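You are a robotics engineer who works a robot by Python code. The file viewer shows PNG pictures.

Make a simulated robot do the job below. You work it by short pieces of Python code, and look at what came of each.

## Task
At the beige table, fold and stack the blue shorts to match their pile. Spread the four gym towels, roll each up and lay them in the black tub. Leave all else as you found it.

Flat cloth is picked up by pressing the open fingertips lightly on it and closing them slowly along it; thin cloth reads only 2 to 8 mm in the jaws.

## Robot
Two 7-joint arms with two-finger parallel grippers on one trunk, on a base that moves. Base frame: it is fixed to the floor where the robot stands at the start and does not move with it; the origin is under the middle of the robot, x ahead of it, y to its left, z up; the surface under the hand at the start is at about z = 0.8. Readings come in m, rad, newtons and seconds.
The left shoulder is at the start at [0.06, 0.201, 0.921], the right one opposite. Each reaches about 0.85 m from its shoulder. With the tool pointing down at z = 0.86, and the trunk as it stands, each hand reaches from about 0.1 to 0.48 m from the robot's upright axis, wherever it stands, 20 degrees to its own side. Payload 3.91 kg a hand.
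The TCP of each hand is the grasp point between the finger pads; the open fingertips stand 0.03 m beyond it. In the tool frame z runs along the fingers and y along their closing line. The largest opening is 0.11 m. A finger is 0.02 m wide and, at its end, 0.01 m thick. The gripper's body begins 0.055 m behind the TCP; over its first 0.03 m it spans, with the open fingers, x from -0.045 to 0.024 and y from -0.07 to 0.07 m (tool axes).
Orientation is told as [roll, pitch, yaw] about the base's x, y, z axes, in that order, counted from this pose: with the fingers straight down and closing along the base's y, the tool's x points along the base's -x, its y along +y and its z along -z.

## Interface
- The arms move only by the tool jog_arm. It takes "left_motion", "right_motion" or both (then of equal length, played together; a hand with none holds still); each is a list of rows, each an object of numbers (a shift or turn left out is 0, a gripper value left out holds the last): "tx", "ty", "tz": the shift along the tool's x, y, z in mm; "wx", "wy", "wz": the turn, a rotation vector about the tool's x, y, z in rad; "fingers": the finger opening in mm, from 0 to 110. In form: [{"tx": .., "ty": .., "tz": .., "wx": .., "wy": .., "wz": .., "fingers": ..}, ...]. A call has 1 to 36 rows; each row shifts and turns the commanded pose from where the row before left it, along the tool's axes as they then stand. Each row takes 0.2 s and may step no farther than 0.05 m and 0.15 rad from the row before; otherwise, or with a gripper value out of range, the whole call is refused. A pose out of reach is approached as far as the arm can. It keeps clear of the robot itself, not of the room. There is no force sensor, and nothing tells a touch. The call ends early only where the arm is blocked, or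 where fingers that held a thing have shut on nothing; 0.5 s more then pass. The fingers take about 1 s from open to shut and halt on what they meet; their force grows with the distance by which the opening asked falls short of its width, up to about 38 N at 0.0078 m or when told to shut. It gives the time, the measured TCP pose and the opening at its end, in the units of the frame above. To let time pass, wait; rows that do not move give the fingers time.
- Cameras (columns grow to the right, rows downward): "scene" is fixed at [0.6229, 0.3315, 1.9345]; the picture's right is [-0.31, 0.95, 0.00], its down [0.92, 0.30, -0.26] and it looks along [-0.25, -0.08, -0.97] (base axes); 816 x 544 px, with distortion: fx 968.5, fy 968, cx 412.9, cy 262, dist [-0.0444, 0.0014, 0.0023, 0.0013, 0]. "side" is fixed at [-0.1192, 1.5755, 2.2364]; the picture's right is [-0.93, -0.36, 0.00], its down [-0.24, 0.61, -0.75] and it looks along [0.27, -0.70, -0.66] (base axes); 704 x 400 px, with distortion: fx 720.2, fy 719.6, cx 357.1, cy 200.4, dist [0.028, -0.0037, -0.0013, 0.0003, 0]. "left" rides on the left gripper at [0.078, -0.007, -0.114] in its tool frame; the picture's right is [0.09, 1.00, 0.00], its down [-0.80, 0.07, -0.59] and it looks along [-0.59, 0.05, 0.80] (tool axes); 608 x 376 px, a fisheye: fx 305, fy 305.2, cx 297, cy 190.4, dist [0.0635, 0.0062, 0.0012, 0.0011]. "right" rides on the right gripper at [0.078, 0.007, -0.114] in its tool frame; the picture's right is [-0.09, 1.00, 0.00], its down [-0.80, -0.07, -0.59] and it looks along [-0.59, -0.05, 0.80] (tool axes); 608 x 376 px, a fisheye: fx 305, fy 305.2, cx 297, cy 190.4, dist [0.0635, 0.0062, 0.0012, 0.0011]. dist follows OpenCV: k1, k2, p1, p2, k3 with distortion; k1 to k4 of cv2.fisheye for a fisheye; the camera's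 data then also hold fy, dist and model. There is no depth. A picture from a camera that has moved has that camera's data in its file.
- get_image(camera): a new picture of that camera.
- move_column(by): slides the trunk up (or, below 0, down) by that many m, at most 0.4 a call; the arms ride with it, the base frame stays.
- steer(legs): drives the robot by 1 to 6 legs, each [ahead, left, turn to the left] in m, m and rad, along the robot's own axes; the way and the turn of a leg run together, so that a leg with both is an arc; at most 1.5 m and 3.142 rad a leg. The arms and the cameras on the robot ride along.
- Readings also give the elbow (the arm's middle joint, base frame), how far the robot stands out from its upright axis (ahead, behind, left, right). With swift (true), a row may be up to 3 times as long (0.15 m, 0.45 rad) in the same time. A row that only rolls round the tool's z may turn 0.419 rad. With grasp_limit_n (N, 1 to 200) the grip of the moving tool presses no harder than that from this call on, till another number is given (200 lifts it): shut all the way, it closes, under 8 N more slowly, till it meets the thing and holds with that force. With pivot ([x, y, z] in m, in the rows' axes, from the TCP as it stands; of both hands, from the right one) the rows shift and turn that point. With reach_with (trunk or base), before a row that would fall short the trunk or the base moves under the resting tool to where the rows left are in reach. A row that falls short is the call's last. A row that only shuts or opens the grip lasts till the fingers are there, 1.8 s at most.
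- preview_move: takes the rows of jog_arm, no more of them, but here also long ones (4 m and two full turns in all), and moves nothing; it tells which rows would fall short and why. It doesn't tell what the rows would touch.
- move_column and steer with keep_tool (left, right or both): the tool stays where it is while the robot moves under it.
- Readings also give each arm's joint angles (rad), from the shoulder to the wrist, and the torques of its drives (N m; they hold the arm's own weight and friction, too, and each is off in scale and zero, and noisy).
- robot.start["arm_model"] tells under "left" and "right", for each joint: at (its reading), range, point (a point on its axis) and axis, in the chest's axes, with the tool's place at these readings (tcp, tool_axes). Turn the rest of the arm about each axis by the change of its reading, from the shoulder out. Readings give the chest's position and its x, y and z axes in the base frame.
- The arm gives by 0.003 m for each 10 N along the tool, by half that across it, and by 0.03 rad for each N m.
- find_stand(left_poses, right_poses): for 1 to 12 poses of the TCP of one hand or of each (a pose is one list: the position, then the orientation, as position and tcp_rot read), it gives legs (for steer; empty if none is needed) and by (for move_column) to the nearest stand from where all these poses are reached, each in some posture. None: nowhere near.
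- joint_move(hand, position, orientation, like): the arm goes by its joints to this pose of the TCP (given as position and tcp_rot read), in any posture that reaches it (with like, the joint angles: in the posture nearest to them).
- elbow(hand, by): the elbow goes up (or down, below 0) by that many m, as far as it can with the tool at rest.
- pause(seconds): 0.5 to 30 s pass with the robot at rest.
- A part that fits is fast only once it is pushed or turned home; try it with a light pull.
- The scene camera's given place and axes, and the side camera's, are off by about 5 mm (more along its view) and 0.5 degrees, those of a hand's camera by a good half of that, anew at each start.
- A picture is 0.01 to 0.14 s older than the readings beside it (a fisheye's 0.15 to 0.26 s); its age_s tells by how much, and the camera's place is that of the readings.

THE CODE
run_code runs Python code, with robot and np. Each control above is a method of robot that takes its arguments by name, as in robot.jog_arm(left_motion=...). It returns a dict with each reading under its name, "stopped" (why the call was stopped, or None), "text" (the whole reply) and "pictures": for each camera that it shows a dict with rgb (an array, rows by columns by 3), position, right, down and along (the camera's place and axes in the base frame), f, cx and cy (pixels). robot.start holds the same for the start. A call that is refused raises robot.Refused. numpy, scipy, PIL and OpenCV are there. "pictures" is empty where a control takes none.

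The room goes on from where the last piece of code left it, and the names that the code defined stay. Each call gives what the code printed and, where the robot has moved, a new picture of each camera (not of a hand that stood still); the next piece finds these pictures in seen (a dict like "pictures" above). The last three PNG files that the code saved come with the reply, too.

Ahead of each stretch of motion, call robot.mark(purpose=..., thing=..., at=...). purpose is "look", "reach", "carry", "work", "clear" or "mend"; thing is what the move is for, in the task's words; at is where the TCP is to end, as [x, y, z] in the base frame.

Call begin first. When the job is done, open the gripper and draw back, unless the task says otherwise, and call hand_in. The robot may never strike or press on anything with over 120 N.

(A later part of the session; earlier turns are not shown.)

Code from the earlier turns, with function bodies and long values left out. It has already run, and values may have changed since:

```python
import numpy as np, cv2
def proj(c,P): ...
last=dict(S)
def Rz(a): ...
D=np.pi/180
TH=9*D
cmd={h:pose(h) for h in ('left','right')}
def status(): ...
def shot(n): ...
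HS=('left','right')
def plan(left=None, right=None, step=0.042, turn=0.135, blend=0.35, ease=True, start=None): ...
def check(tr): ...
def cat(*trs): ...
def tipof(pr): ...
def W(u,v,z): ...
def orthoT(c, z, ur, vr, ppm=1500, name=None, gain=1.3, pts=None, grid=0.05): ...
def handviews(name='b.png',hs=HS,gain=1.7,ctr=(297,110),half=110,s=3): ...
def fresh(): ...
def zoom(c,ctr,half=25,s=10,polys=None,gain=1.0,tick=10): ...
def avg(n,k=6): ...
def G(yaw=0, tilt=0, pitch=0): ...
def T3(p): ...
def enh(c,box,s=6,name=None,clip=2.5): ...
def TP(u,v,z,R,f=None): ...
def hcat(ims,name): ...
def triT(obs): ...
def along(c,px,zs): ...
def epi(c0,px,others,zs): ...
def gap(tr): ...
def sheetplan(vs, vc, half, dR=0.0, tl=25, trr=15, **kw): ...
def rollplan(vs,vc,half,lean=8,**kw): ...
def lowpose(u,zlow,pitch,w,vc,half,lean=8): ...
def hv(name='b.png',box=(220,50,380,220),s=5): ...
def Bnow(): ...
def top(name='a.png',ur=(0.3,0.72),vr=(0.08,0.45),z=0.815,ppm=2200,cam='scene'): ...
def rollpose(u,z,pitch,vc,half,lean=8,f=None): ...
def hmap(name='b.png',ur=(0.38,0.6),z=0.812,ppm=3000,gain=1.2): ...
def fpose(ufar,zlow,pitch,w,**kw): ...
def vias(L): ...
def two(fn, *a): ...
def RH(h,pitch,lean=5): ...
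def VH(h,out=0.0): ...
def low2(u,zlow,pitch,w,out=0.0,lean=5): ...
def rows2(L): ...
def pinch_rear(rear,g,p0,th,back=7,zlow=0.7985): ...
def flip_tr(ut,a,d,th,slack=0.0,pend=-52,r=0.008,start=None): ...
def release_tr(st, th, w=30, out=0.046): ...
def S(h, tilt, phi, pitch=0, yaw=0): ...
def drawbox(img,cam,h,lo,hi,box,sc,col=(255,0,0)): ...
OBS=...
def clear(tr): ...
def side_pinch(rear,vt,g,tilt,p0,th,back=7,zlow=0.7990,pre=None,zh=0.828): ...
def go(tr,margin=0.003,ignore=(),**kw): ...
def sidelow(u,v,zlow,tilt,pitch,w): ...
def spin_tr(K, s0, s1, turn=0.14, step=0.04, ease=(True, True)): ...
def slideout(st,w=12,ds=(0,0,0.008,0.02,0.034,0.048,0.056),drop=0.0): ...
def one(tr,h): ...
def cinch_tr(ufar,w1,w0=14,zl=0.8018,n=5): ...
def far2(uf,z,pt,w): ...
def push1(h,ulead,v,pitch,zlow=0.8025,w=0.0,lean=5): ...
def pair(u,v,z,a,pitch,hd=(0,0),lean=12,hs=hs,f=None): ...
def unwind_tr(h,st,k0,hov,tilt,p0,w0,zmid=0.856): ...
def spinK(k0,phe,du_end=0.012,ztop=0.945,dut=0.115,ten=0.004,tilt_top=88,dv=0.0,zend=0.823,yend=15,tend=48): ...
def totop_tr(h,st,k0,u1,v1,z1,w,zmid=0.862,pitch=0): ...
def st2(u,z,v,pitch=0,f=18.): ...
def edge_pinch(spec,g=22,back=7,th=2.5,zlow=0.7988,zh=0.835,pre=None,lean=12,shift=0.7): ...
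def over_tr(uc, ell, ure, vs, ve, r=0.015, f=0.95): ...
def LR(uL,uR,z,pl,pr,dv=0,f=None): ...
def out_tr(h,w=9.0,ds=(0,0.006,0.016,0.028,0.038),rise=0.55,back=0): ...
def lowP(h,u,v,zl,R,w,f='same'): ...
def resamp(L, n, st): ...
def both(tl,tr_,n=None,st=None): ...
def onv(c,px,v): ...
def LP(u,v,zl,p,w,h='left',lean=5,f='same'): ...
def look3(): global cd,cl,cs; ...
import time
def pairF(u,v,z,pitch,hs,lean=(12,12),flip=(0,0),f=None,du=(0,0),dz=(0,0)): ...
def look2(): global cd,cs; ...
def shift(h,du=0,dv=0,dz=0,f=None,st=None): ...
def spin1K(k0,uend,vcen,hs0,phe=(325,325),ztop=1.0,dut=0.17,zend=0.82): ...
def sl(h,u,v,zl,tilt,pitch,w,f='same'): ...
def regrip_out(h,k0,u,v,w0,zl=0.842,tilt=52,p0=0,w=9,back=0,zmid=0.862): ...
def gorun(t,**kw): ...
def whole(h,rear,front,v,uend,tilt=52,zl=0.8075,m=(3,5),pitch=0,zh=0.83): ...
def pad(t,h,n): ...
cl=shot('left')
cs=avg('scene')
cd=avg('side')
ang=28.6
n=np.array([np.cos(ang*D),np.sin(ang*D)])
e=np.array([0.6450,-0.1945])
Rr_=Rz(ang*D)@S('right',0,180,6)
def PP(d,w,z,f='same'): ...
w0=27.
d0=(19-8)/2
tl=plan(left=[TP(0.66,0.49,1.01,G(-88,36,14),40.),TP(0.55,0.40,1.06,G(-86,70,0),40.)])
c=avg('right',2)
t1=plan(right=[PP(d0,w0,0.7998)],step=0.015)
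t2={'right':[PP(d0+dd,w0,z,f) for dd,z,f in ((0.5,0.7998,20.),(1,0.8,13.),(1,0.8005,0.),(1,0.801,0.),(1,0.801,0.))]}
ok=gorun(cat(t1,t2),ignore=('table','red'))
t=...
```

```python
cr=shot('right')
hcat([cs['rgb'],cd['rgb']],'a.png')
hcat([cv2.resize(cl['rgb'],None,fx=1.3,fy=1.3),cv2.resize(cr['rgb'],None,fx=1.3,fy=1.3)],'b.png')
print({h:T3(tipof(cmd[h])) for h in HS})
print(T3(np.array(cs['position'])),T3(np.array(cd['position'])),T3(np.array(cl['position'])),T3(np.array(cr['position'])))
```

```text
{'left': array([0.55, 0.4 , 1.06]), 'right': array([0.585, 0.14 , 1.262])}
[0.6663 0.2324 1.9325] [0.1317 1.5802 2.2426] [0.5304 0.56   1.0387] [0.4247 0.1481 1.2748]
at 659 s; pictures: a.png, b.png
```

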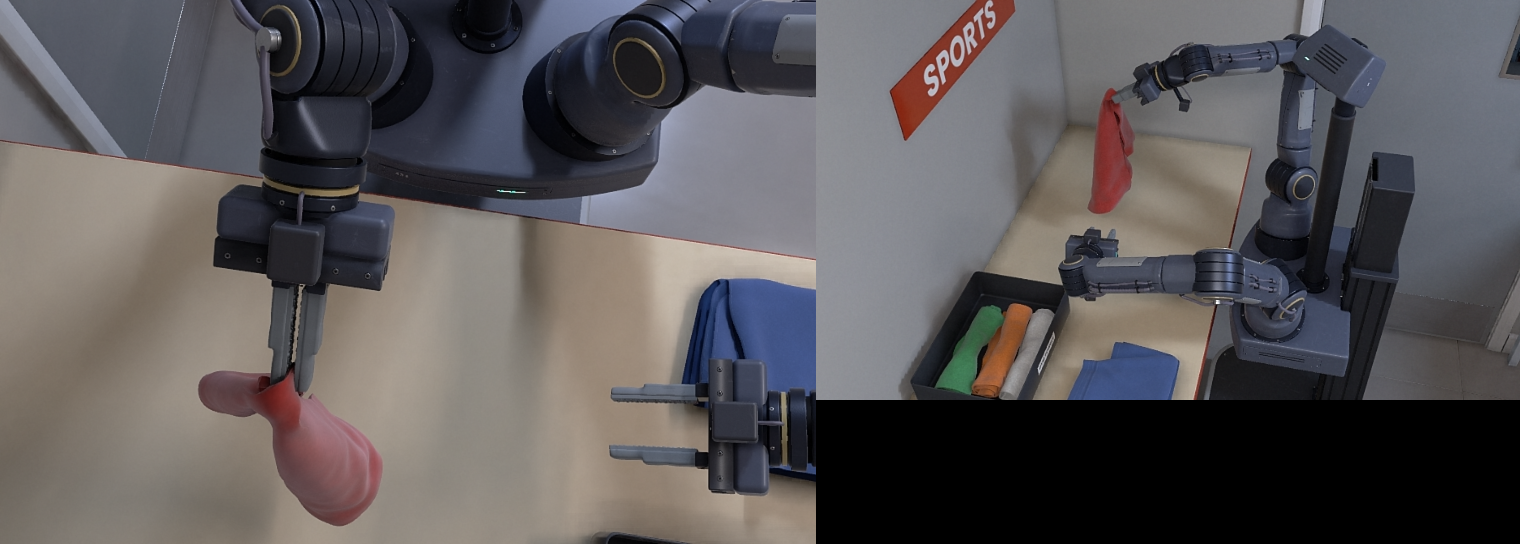

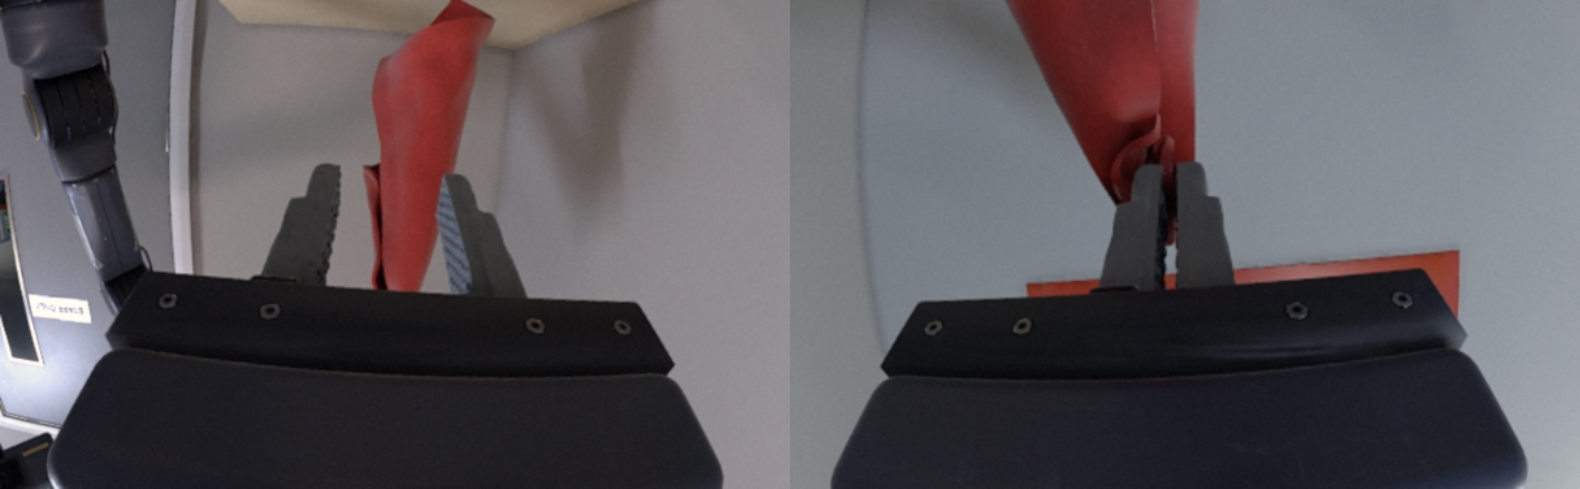

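```python
cr=avg('right',4); cd=avg('side',6); cs=avg('scene',3); cl=avg('left',4)
enh(cr,(150,0,340,200),5,'a.png',clip=2)
hcat([enh(cd,(265,80,330,220),7,clip=2.5),enh(cl,(260,90,340,230),7,clip=2.5)],'b.png')
for k in ('right','down','along'): print(k,(Rz(-TH)@np.array(cr[k])).round(2))
```

```text
right [0.05 1.   0.08]
down [-0.08 -0.07  0.99]
along [ 1.   -0.06  0.08]
at 659 s; pictures: a.png, b.png
```

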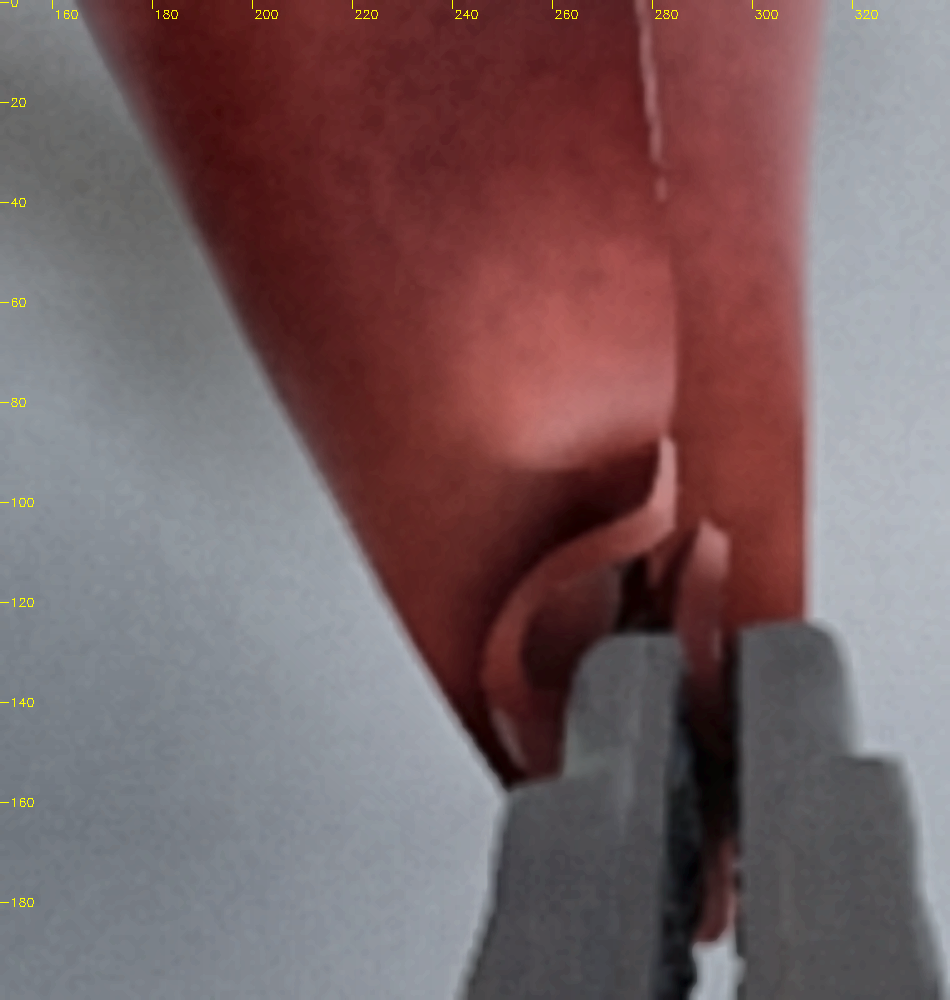

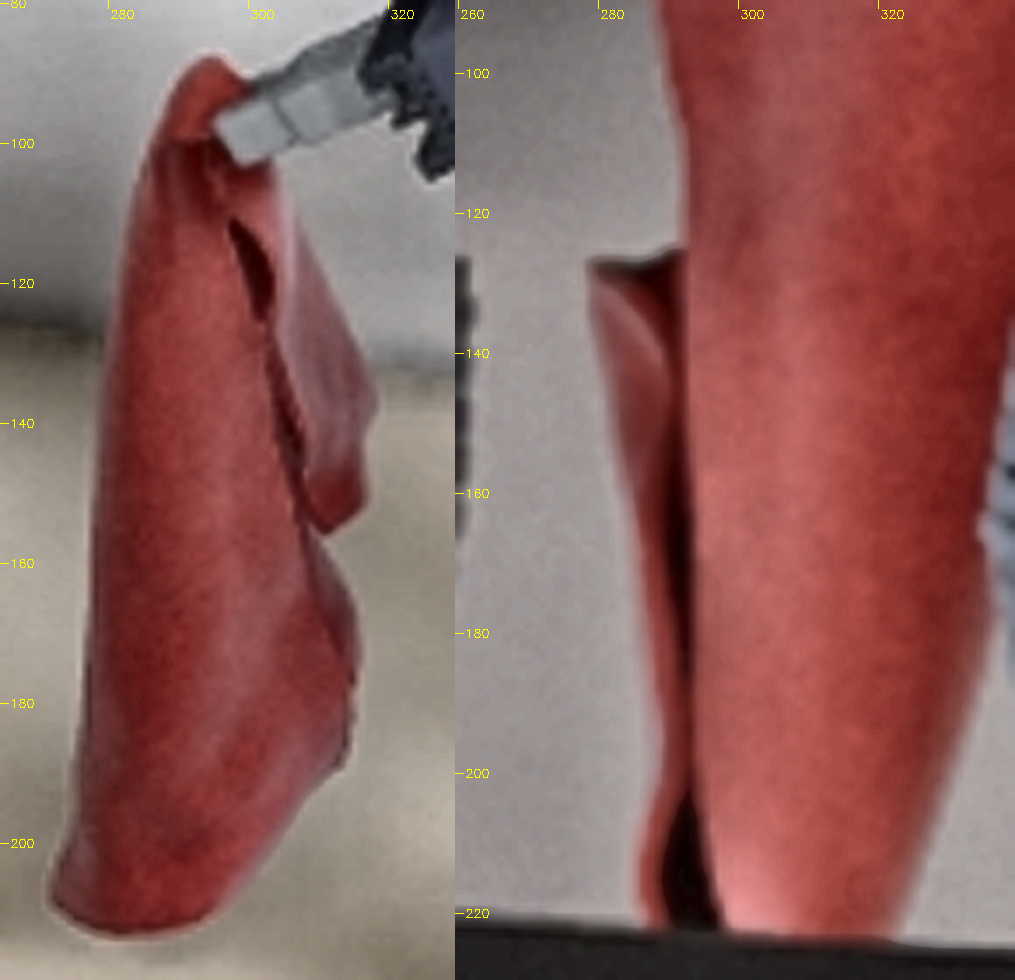

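```python
print('corner',triT([(cd,(311,156)),(cl,(278.5,127))]))
print('corner b',triT([(cd,(317,150)),(cl,(278.5,127))]))
print('corner c',triT([(cd,(318,137)),(cl,(278.5,127))]))
print('lobe tip',triT([(cd,(318,137)),(cs,(200,392))]))
print('lobe tip',triT([(cd,(316,150)),(cs,(200,392))]))
print('long corner',triT([(cd,(314,188)),(cl,(293,45))]))
print('slit',triT([(cd,(304,125)),(cr,(277,2))]))
print('slit',triT([(cd,(303,118)),(cr,(277,2))]))
def prT(c,P):
    return proj(c,W(*P))
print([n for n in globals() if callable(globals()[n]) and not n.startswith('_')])
```

```text
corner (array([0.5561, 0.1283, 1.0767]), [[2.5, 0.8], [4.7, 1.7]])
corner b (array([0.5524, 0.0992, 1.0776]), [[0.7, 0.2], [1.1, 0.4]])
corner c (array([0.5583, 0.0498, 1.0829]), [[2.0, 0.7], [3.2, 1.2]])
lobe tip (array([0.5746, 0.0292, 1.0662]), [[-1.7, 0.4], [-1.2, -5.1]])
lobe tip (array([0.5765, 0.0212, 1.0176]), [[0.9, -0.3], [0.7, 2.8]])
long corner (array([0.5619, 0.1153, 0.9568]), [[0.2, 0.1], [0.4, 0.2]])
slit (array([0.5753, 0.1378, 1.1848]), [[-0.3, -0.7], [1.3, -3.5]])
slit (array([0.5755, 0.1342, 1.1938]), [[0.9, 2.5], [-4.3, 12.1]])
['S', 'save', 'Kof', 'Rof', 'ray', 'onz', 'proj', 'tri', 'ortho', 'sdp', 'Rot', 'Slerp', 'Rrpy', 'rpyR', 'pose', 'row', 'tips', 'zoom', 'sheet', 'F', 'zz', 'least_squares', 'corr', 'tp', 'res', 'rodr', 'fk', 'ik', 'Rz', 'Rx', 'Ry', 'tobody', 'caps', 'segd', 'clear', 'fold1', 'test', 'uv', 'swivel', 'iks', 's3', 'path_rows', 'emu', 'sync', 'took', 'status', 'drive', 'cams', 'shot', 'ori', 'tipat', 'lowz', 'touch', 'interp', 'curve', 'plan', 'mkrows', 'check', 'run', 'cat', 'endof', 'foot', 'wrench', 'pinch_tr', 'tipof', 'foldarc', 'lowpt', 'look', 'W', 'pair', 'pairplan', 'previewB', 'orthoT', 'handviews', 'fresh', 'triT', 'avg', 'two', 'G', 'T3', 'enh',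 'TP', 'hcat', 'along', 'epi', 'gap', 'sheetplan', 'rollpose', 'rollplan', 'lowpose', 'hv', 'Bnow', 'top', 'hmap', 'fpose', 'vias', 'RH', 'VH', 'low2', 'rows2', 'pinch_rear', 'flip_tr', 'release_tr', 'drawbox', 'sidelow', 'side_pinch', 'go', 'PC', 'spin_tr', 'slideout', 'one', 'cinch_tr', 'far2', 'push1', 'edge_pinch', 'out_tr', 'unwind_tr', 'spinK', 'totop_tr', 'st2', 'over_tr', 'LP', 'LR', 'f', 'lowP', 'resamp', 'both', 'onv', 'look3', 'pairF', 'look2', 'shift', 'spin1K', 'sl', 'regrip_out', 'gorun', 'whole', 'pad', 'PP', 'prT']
at 659 s; pictures: none, as the robot has not moved
```

```python
for q in [(290,139),(287,135),(284,132)]:
    print(q,triT([(cd,(311,156)),(cl,q)]), triT([(cd,(308,153)),(cl,q)]))
print(proj(cd,tipof(cmd['right'])), proj(cd,tipof(cmd['left'])))
print([ (j['range'],j['at']) for j in robot.start['arm_model']['right']['joints']] if 'joints' in robot.start['arm_model']['right'] else robot.start['arm_model']['right'])
status(); print(last.keys())
hcat([enh(cl,(265,115,305,175),16,clip=3),enh(cd,(295,110,325,170),16,clip=3)],'a.png')
```

```text
(290, 139) (array([0.5626, 0.1404, 1.0884]), [[-1.2, -0.3], [-2.3, -0.7]]) (array([0.5679, 0.133 , 1.0904]), [[0.5, 0.1], [1.0, 0.3]])
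(287, 135) (array([0.5612, 0.1357, 1.0843]), [[-0.2, -0.0], [-0.3, -0.1]]) (array([0.5664, 0.1284, 1.0863]), [[1.6, 0.4], [2.9, 1.0]])
(284, 132) (array([0.5595, 0.1327, 1.0814]), [[0.8, 0.2], [1.5, 0.5]]) (array([0.5646, 0.1255, 1.0834]), [[2.6, 0.8], [4.7, 1.6]])
[[298.3145  98.4916]] [[287.1366 230.991 ]]
{'at': [-0.84509, 0.40736, -0.12462, 1.42593, -0.21031, 1.54863, 0.75555], 'range': [[-2.25147, 2.25147], [-1.46608, 2.05949], [-2.56563, 2.56563], [0.03491, 2.6529], [-2.86234, 2.86234], [-2.00713, 2.00713], [-3.00197, 3.00197]], 'point': [[0.059, -0.1469, -0.151], [0.0588, -0.2023, 0.0001], [0.0854, -0.2061, 0.0979], [0.1473, -0.2149, 0.3261], [0.22, -0.1465, 0.324], [0.3745, -0.0012, 0.3194], [0.3745, -0.0012, 0.2494]], 'axis': [[0.0012, 0.3438, -0.9391], [-0.7483, 0.6232, 0.2272], [0.2617, -0.0374, 0.9644], [-0.6668, 0.7154, 0.2087], [0.7283, 0.685, -0.0214], [-0.6851, 0.7284, -0.0001], [0.0006, 0.0005, -1.0]], 'slides': [False, False, False, False, False, False, False], 'tcp': [0.3746, -0.0011, 0.1144], 'tool_axes': [[-1.0, 0.0007, -0.0006], [0.0007, 1.0, 0.0005], [0.0006, 0.0005, -1.0]]}
t=653.3 base [0.0316, 0.246, 0.159] chest z 1.0016
  left [0.474  0.5087 1.0703] err mm [-0.3  0.1  0. ] rot err [ 0.    -0.002 -0.001] grip 0.0398 elbow [0.135, 0.679, 1.244] tq [-5.27, -18.62, 4.81, -4.87, 1.07, 0.25, 0.0]
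  right [0.5302 0.2249 1.278 ] err mm [-0.6 -0.9  0.1] rot err [ 0.002 -0.003 -0.   ] grip 0.0043 elbow [0.1599, -0.038, 1.324] tq [-1.92, -4.55, 3.17, -5.73, -1.07, -0.93, -0.11]
dict_keys(['stopped', 'text', 'time', 'left_position', 'left_tcp_rot', 'left_grip_width', 'left_joint angles', 'left_joint torques', 'left_elbow', 'right_position', 'right_tcp_rot', 'right_grip_width', 'right_joint angles', 'right_joint torques', 'right_elbow', 'trunk travel left (down, up)', 'robot x, y, heading', 'stands out', 'chest position', 'chest axes', 'pictures', 'arm_model', "left joints allow a turn about the tool's z of", "right joints allow a turn about the tool's z of", 'stopped in row 10 (left hand)', 'stopped in row 8 (left hand)'])
at 659 s; pictures: a.png
```

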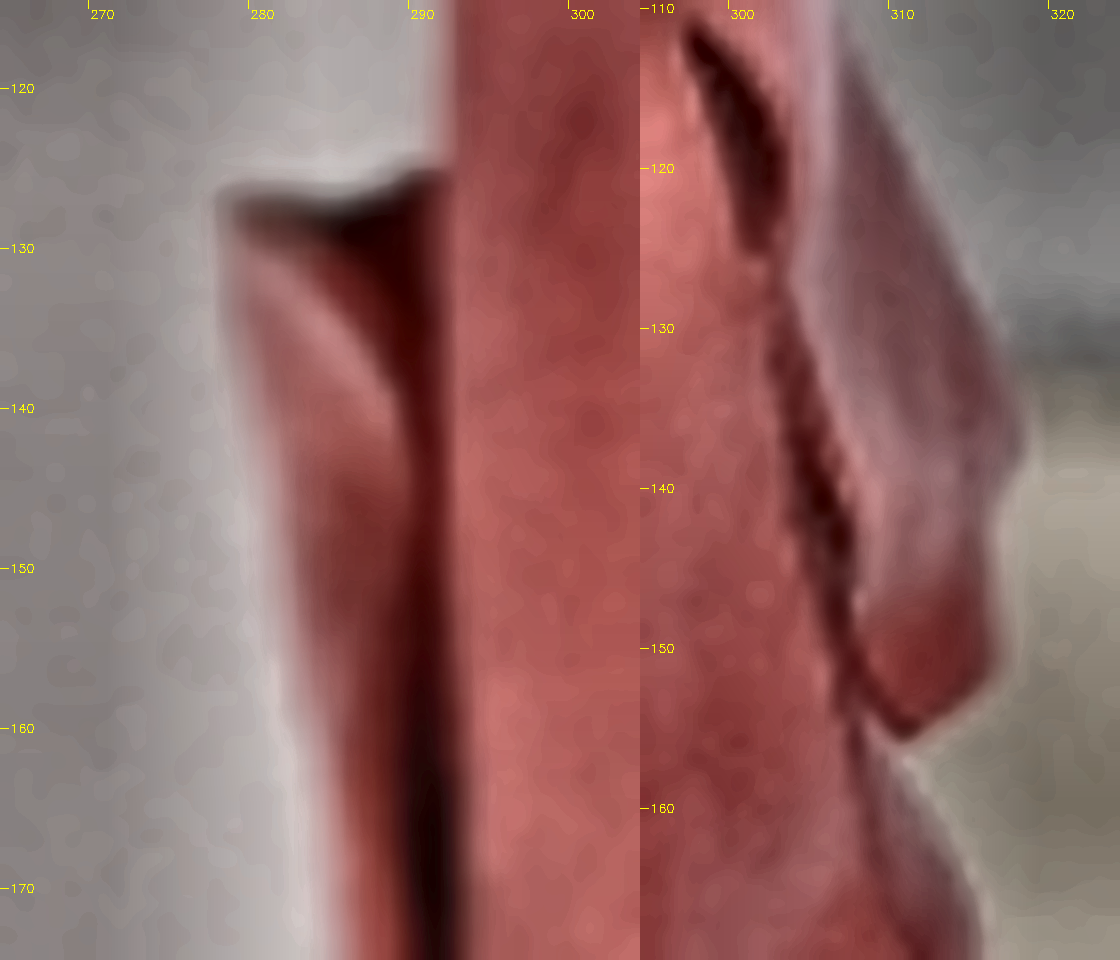

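```python
print(last['right_joint angles'], last.get("right joints allow a turn about the tool's z of"))
print(last['text'][-900:])
Rg=G(-86,77,0)
t=plan(left=[TP(0.533,0.20,1.108,Rg,32),TP(0.538,0.163,1.101,Rg,32),TP(0.555,0.156,1.099,Rg,32)],step=[0.042,0.025,0.012])
print(len(t['left']),check(t))
```

```text
[-0.656, 0.08, 0.08, 1.522, -0.983, 1.021, 0.857] [2.094, -3.84]
time: 653.3
left_position: [0.474, 0.5087, 1.0703]
left_tcp_rot: [0.007, -1.222, -1.351]
left_grip_width: 0.0398
left_joint angles: [0.799, 0.487, 0.721, 1.559, 0.579, 1.302, -1.838]
left_joint torques: [-5.27, -18.62, 4.81, -4.87, 1.07, 0.25, 0.0]
left_elbow: [0.135, 0.679, 1.244]
right_position: [0.5302, 0.2249, 1.278]
right_tcp_rot: [0.002, -1.016, 0.155]
right_grip_width: 0.0043
right_joint angles: [-0.656, 0.08, 0.08, 1.522, -0.983, 1.021, 0.857]
right_joint torques: [-1.92, -4.55, 3.17, -5.73, -1.07, -0.93, -0.11]
right_elbow: [0.1599, -0.038, 1.324]
right joints allow a turn about the tool's z of: [2.094, -3.84]
trunk travel left (down, up): [-0.446, 0.144]
robot x, y, heading: [0.0316, 0.246, 0.159]
stands out: [0.53, 0.29, 0.48, 0.38]
chest position: [0.0331, 0.2476, 1.0016]
chest axes: [[0.9873, 0.1589, -0.0015], [-0.1589, 0.9873, -0.0006], [0.0014, 0.0008, 1.0]]
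10 every row is in reach
at 659 s; pictures: scene, side
```

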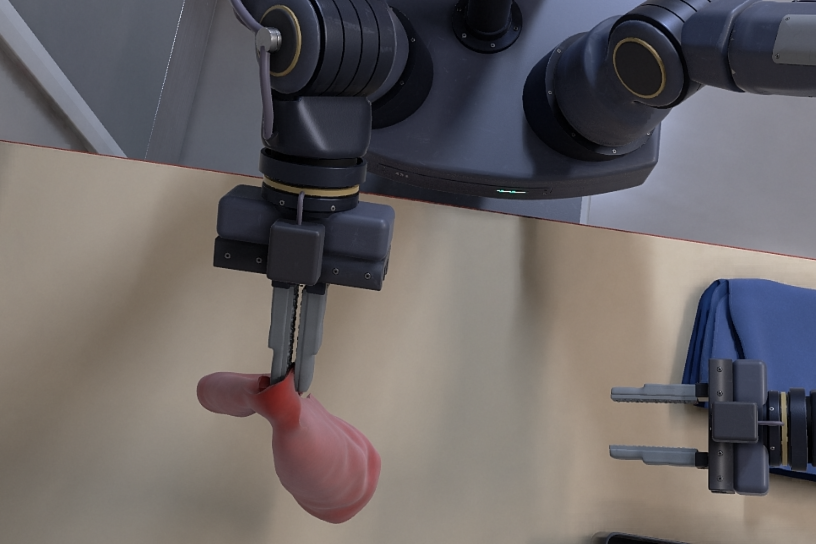

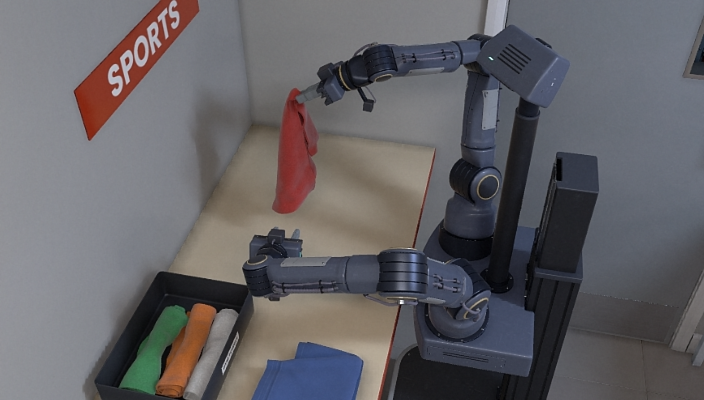

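```python
robot.mark(purpose='reach',thing='red gym towel, second corner',at=[float(x) for x in t['left'][-1][0]])
go(t)
cs=shot('scene'); cd=shot('side'); cl=shot('left')
hcat([enh(cs,(180,300,500,544),3,clip=1.5),enh(cd,(260,70,360,230),5,clip=1.5)],'a.png')
enh(cl,(200,20,400,230),5,'b.png',clip=2)
```

```text
clearance {}
t=661.5 base [0.0316, 0.246, 0.159] chest z 1.0016
  left [0.5166 0.2682 1.1058] err mm [-0.6 -1.2  0.1] rot err [ 0.    -0.     0.002] grip 0.0318 elbow [0.223, 0.636, 1.236] tq [-6.84, -17.22, 5.08, -5.09, 0.67, 0.15, 0.02]
  right [0.5304 0.224  1.2775] err mm [-0.4 -1.8 -0.4] rot err [ 0.002 -0.004 -0.001] grip 0.0043 elbow [0.1599, -0.038, 1.324] tq [-2.5, -4.39, 3.75, -5.89, -1.09, -0.86, -0.06]
at 661 s; pictures: scene, left, side, a.png, b.png
```

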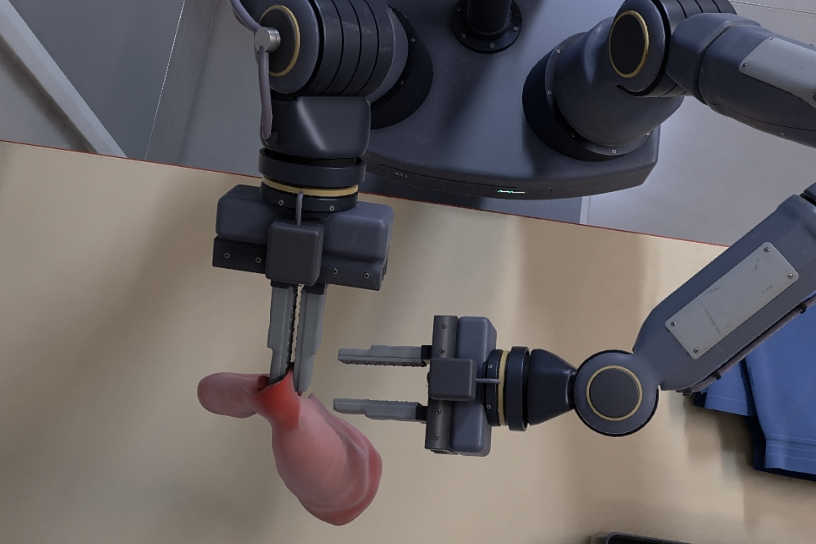

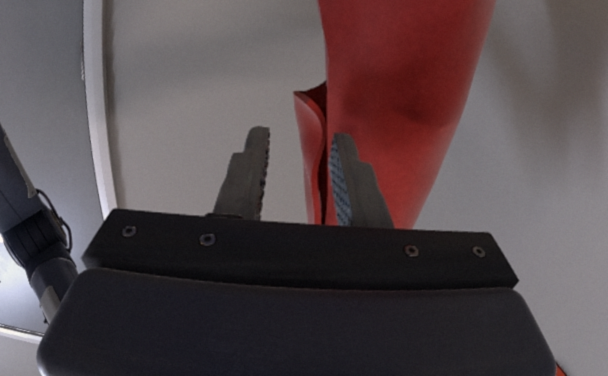

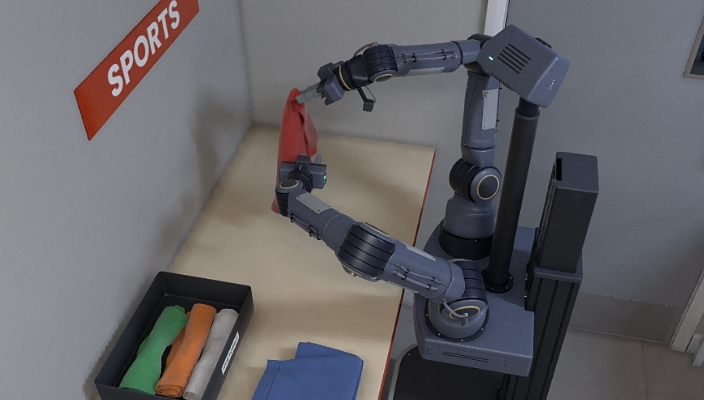

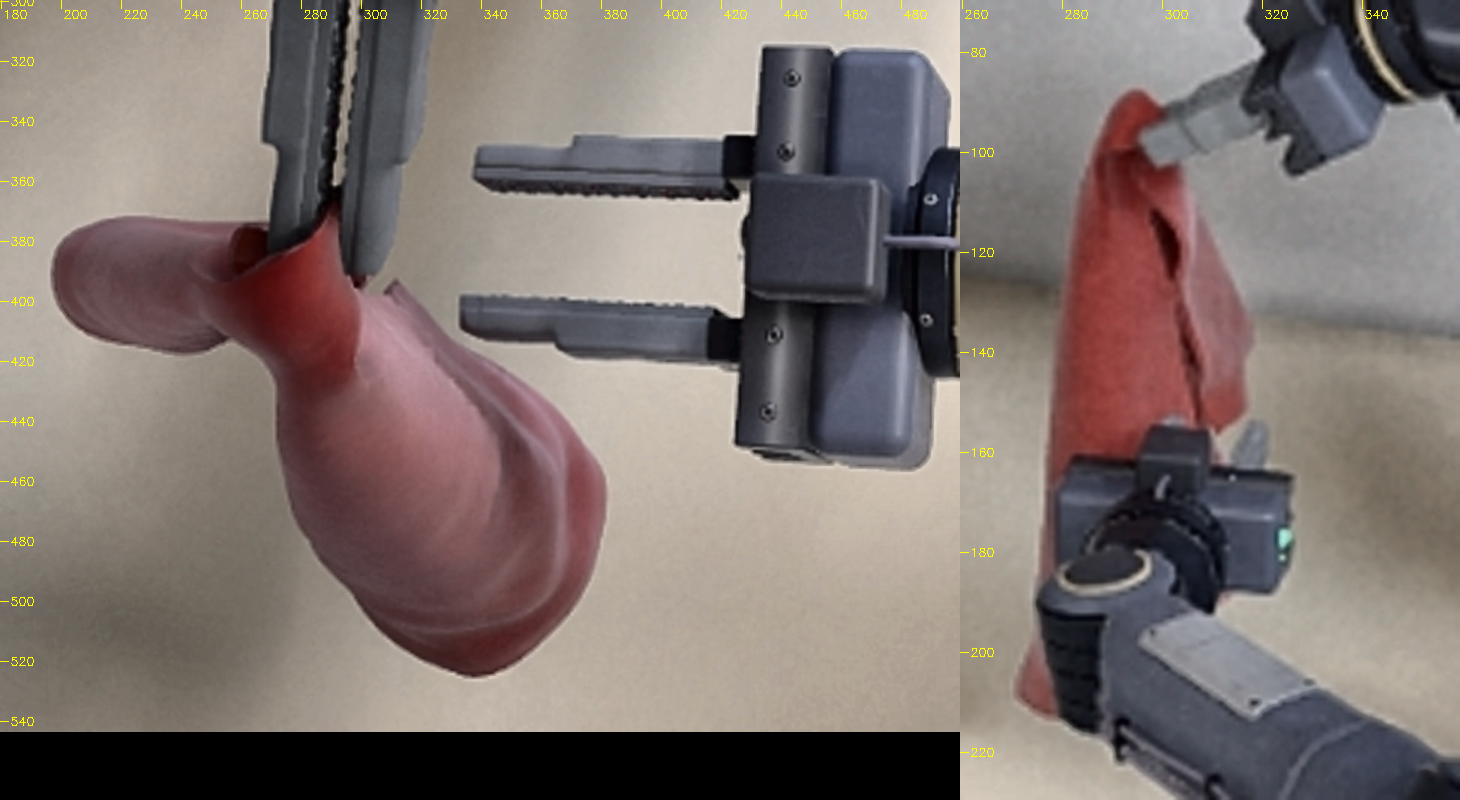

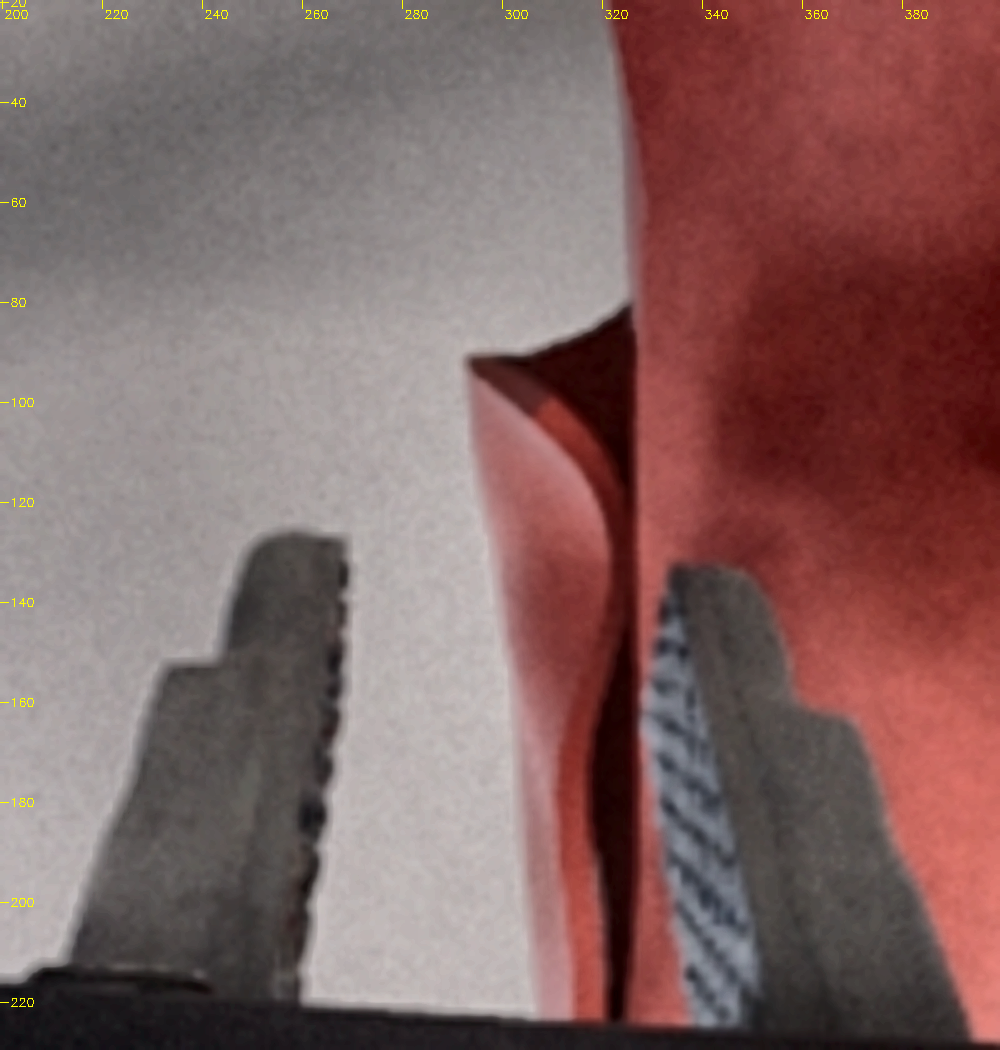

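```python
for P in [(0.5595,0.1327,1.0814),(0.5612,0.1357,1.0843),(0.5524,0.0992,1.0776),(0.5626,0.1404,1.0884)]:
    print(P,proj(cl,W(*P)).round(1),proj(cs,W(*P)).round(1))
print('corner',triT([(cd,(311,156)),(cl,(309,100))]))
print('bulge',triT([(cd,(317,150)),(cl,(293.5,91))]))
print('edge',triT([(cd,(308,149)),(cl,(322,125))]))
print('edge',triT([(cd,(307.5,145)),(cl,(323,135))]))
print('sc',triT([(cs,(311,393)),(cl,(323,130))]), triT([(cs,(311,393)),(cl,(309,100))]))
print(T3(tipof(cmd['left'])),T3(np.array(cl['position'])))
```

```text
(0.5595, 0.1327, 1.0814) [[308.4 105.4]] [[313.6 385.3]]
(0.5612, 0.1357, 1.0843) [[311.5 111.4]] [[316.3 387.2]]
(0.5524, 0.0992, 1.0776) [[292.6  92.4]] [[278.2 372.3]]
(0.5626, 0.1404, 1.0884) [[314.3 120. ]] [[320.9 389. ]]
corner (array([0.5614, 0.1291, 1.0788]), [[0.5, 0.1], [2.2, 0.6]])
bulge (array([0.5538, 0.0979, 1.0769]), [[0.3, 0.1], [1.1, 0.3]])
edge (array([0.5716, 0.1213, 1.0947]), [[0.3, 0.0], [1.0, 0.2]])
edge (array([0.5744, 0.1148, 1.1027]), [[0.3, 0.0], [1.1, 0.2]])
sc (array([0.5689, 0.1334, 1.0953]), [[0.0, 0.8], [-1.2, 0.0]]) (array([0.563 , 0.1308, 1.078 ]), [[0.1, -3.6], [5.4, -0.2]])
[0.555 0.156 1.099] [0.5349 0.3107 1.0582]
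at 661 s; pictures: none, as the robot has not moved
```

```python
t=plan(left=[TP(0.563,0.146,1.094,Rg,32),TP(0.563,0.128,1.090,Rg,32),TP(0.561,0.108,1.086,Rg,32)],step=0.014)
robot.mark(purpose='reach',thing='red gym towel, second corner',at=[float(x) for x in t['left'][-1][0]])
go(t)
cs=shot('scene'); cd=shot('side'); cl=shot('left')
hcat([enh(cs,(180,300,500,544),3,clip=1.5),enh(cd,(260,70,360,230),5,clip=1.5)],'a.png')
enh(cl,(200,20,400,230),5,'b.png',clip=2)
```

```text
clearance {}
t=662.8 base [0.0316, 0.246, 0.159] chest z 1.0016
  left [0.5297 0.222  1.0929] err mm [-0.9 -0.9  0.2] rot err [ 0.    -0.     0.004] grip 0.0318 elbow [0.258, 0.617, 1.222] tq [-6.25, -19.59, 5.96, -4.59, 0.73, 0.17, 0.02]
  right [0.5306 0.2238 1.2775] err mm [-0.2 -2.  -0.4] rot err [ 0.002 -0.003 -0.001] grip 0.0043 elbow [0.1599, -0.038, 1.324] tq [-2.4, -4.68, 3.65, -5.78, -1.03, -0.91, -0.08]
at 664 s; pictures: scene, left, side, a.png, b.png
```

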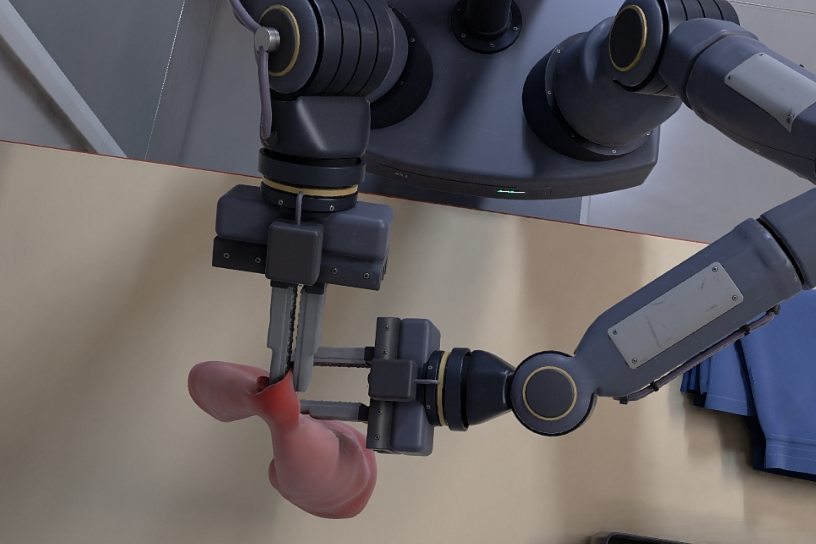

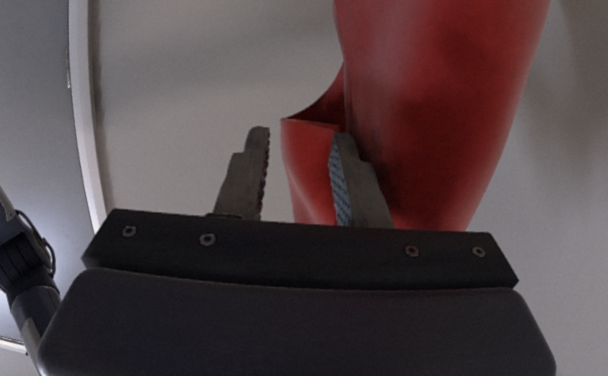

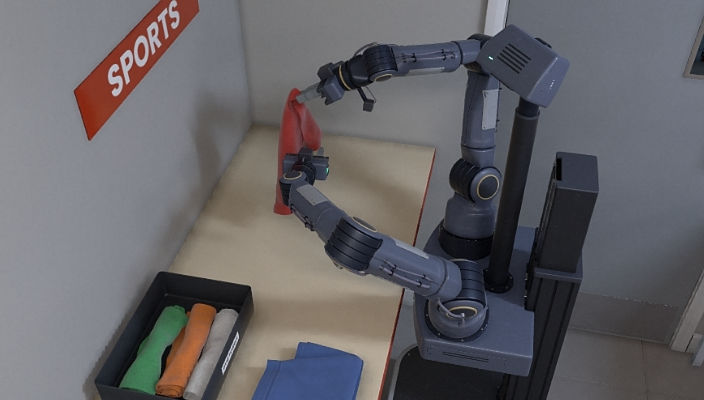

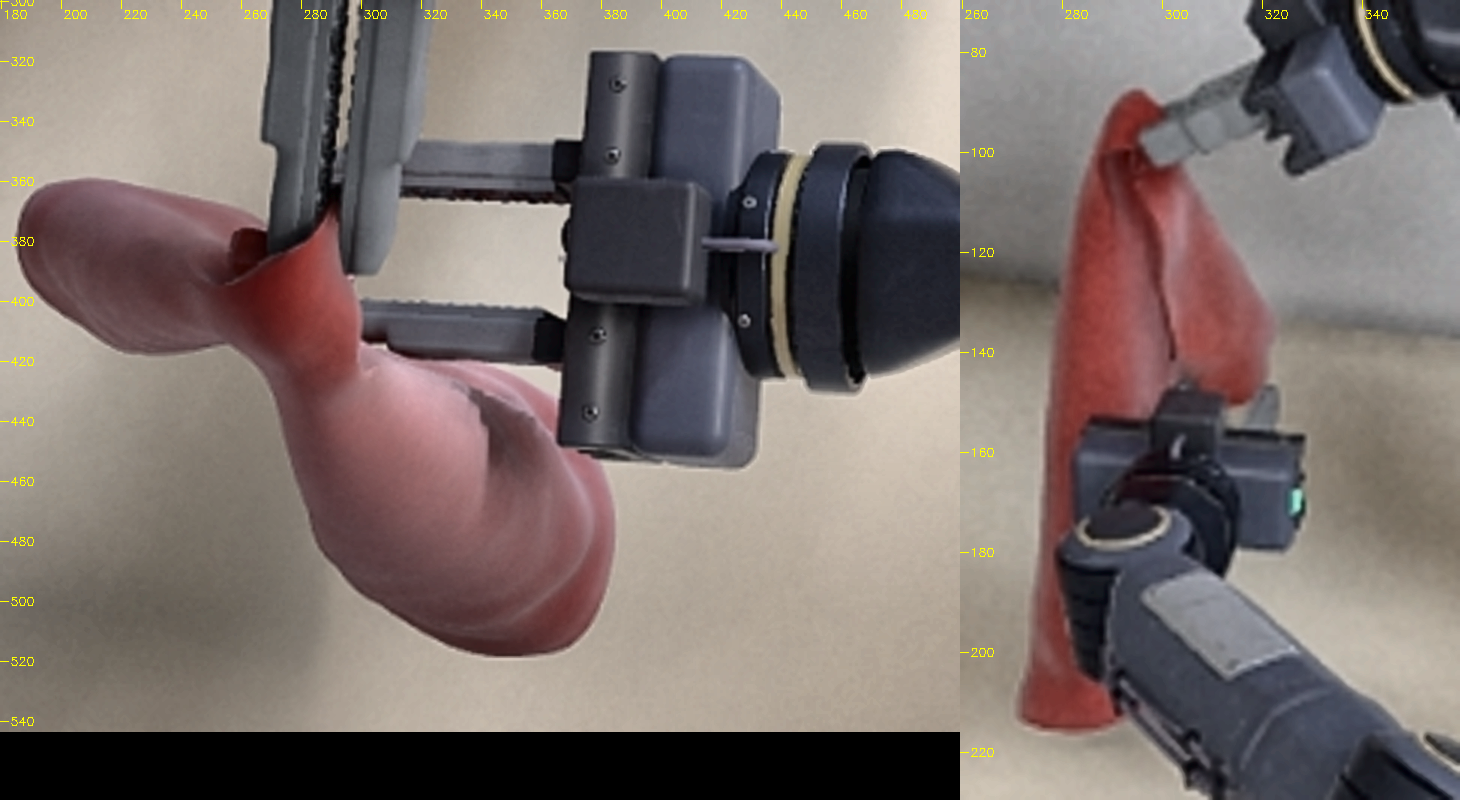

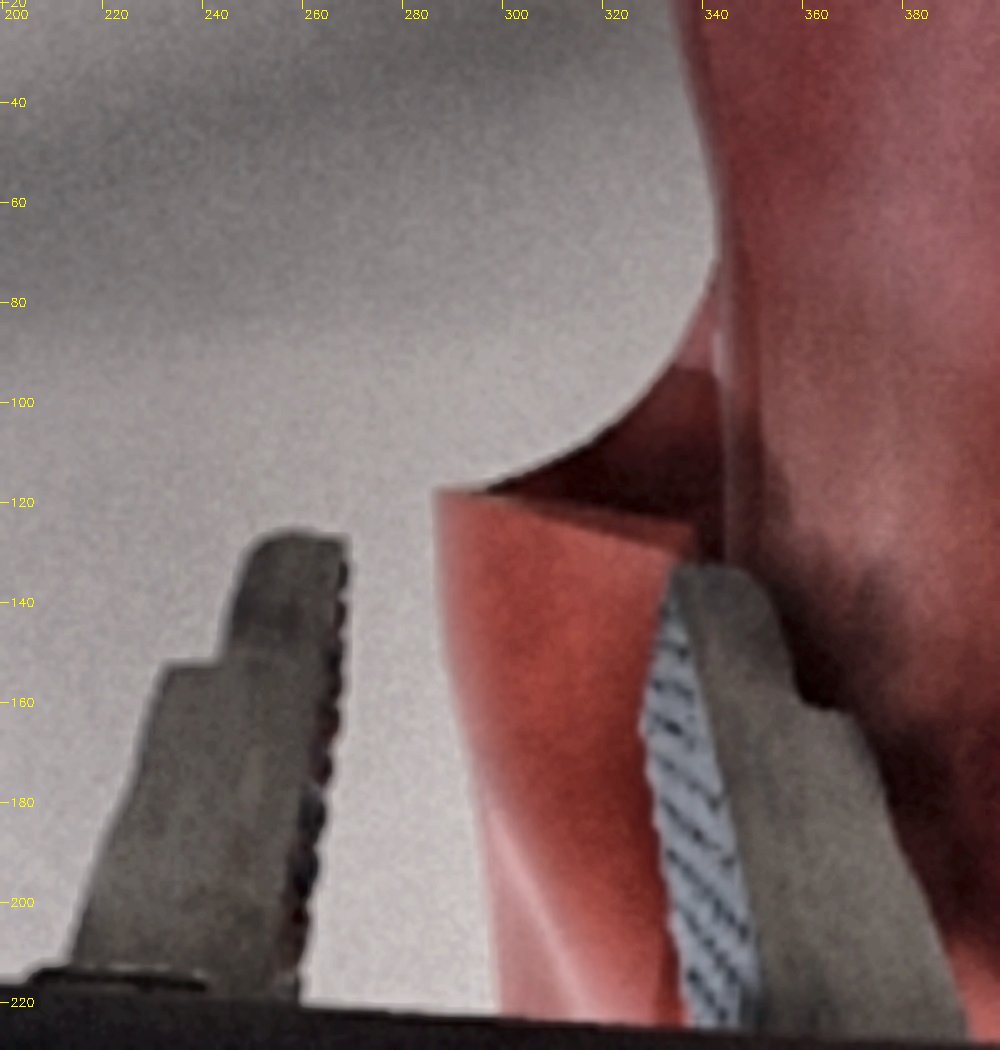

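```python
Rg2=G(-86,84,0)
t=plan(left=[TP(0.564,0.113,1.072,G(-86,81,0),38),TP(0.567,0.112,1.060,Rg2,38)],step=0.012)
robot.mark(purpose='mend',thing='red gym towel, second corner',at=[float(x) for x in t['left'][-1][0]])
go(t)
cs=shot('scene'); cd=shot('side'); cl=shot('left')
hcat([enh(cs,(180,300,500,544),3,clip=1.5),enh(cd,(260,70,360,230),5,clip=1.5)],'a.png')
enh(cl,(200,20,400,230),5,'b.png',clip=2)
```

```text
clearance {}
t=665.3 base [0.0316, 0.246, 0.159] chest z 1.0016
  left [0.5354 0.2279 1.0636] err mm [-0.4 -0.5  0.5] rot err [ 0.    -0.     0.001] grip 0.0378 elbow [0.282, 0.645, 1.171] tq [-7.71, -19.06, 6.19, -3.82, 0.5, 0.43, 0.04]
  right [0.5304 0.224  1.2775] err mm [-0.4 -1.8 -0.4] rot err [ 0.002 -0.003 -0.001] grip 0.0043 elbow [0.1599, -0.038, 1.324] tq [-2.54, -4.53, 3.54, -5.69, -1.1, -0.87, -0.07]
at 666 s; pictures: scene, left, side, a.png, b.png
```

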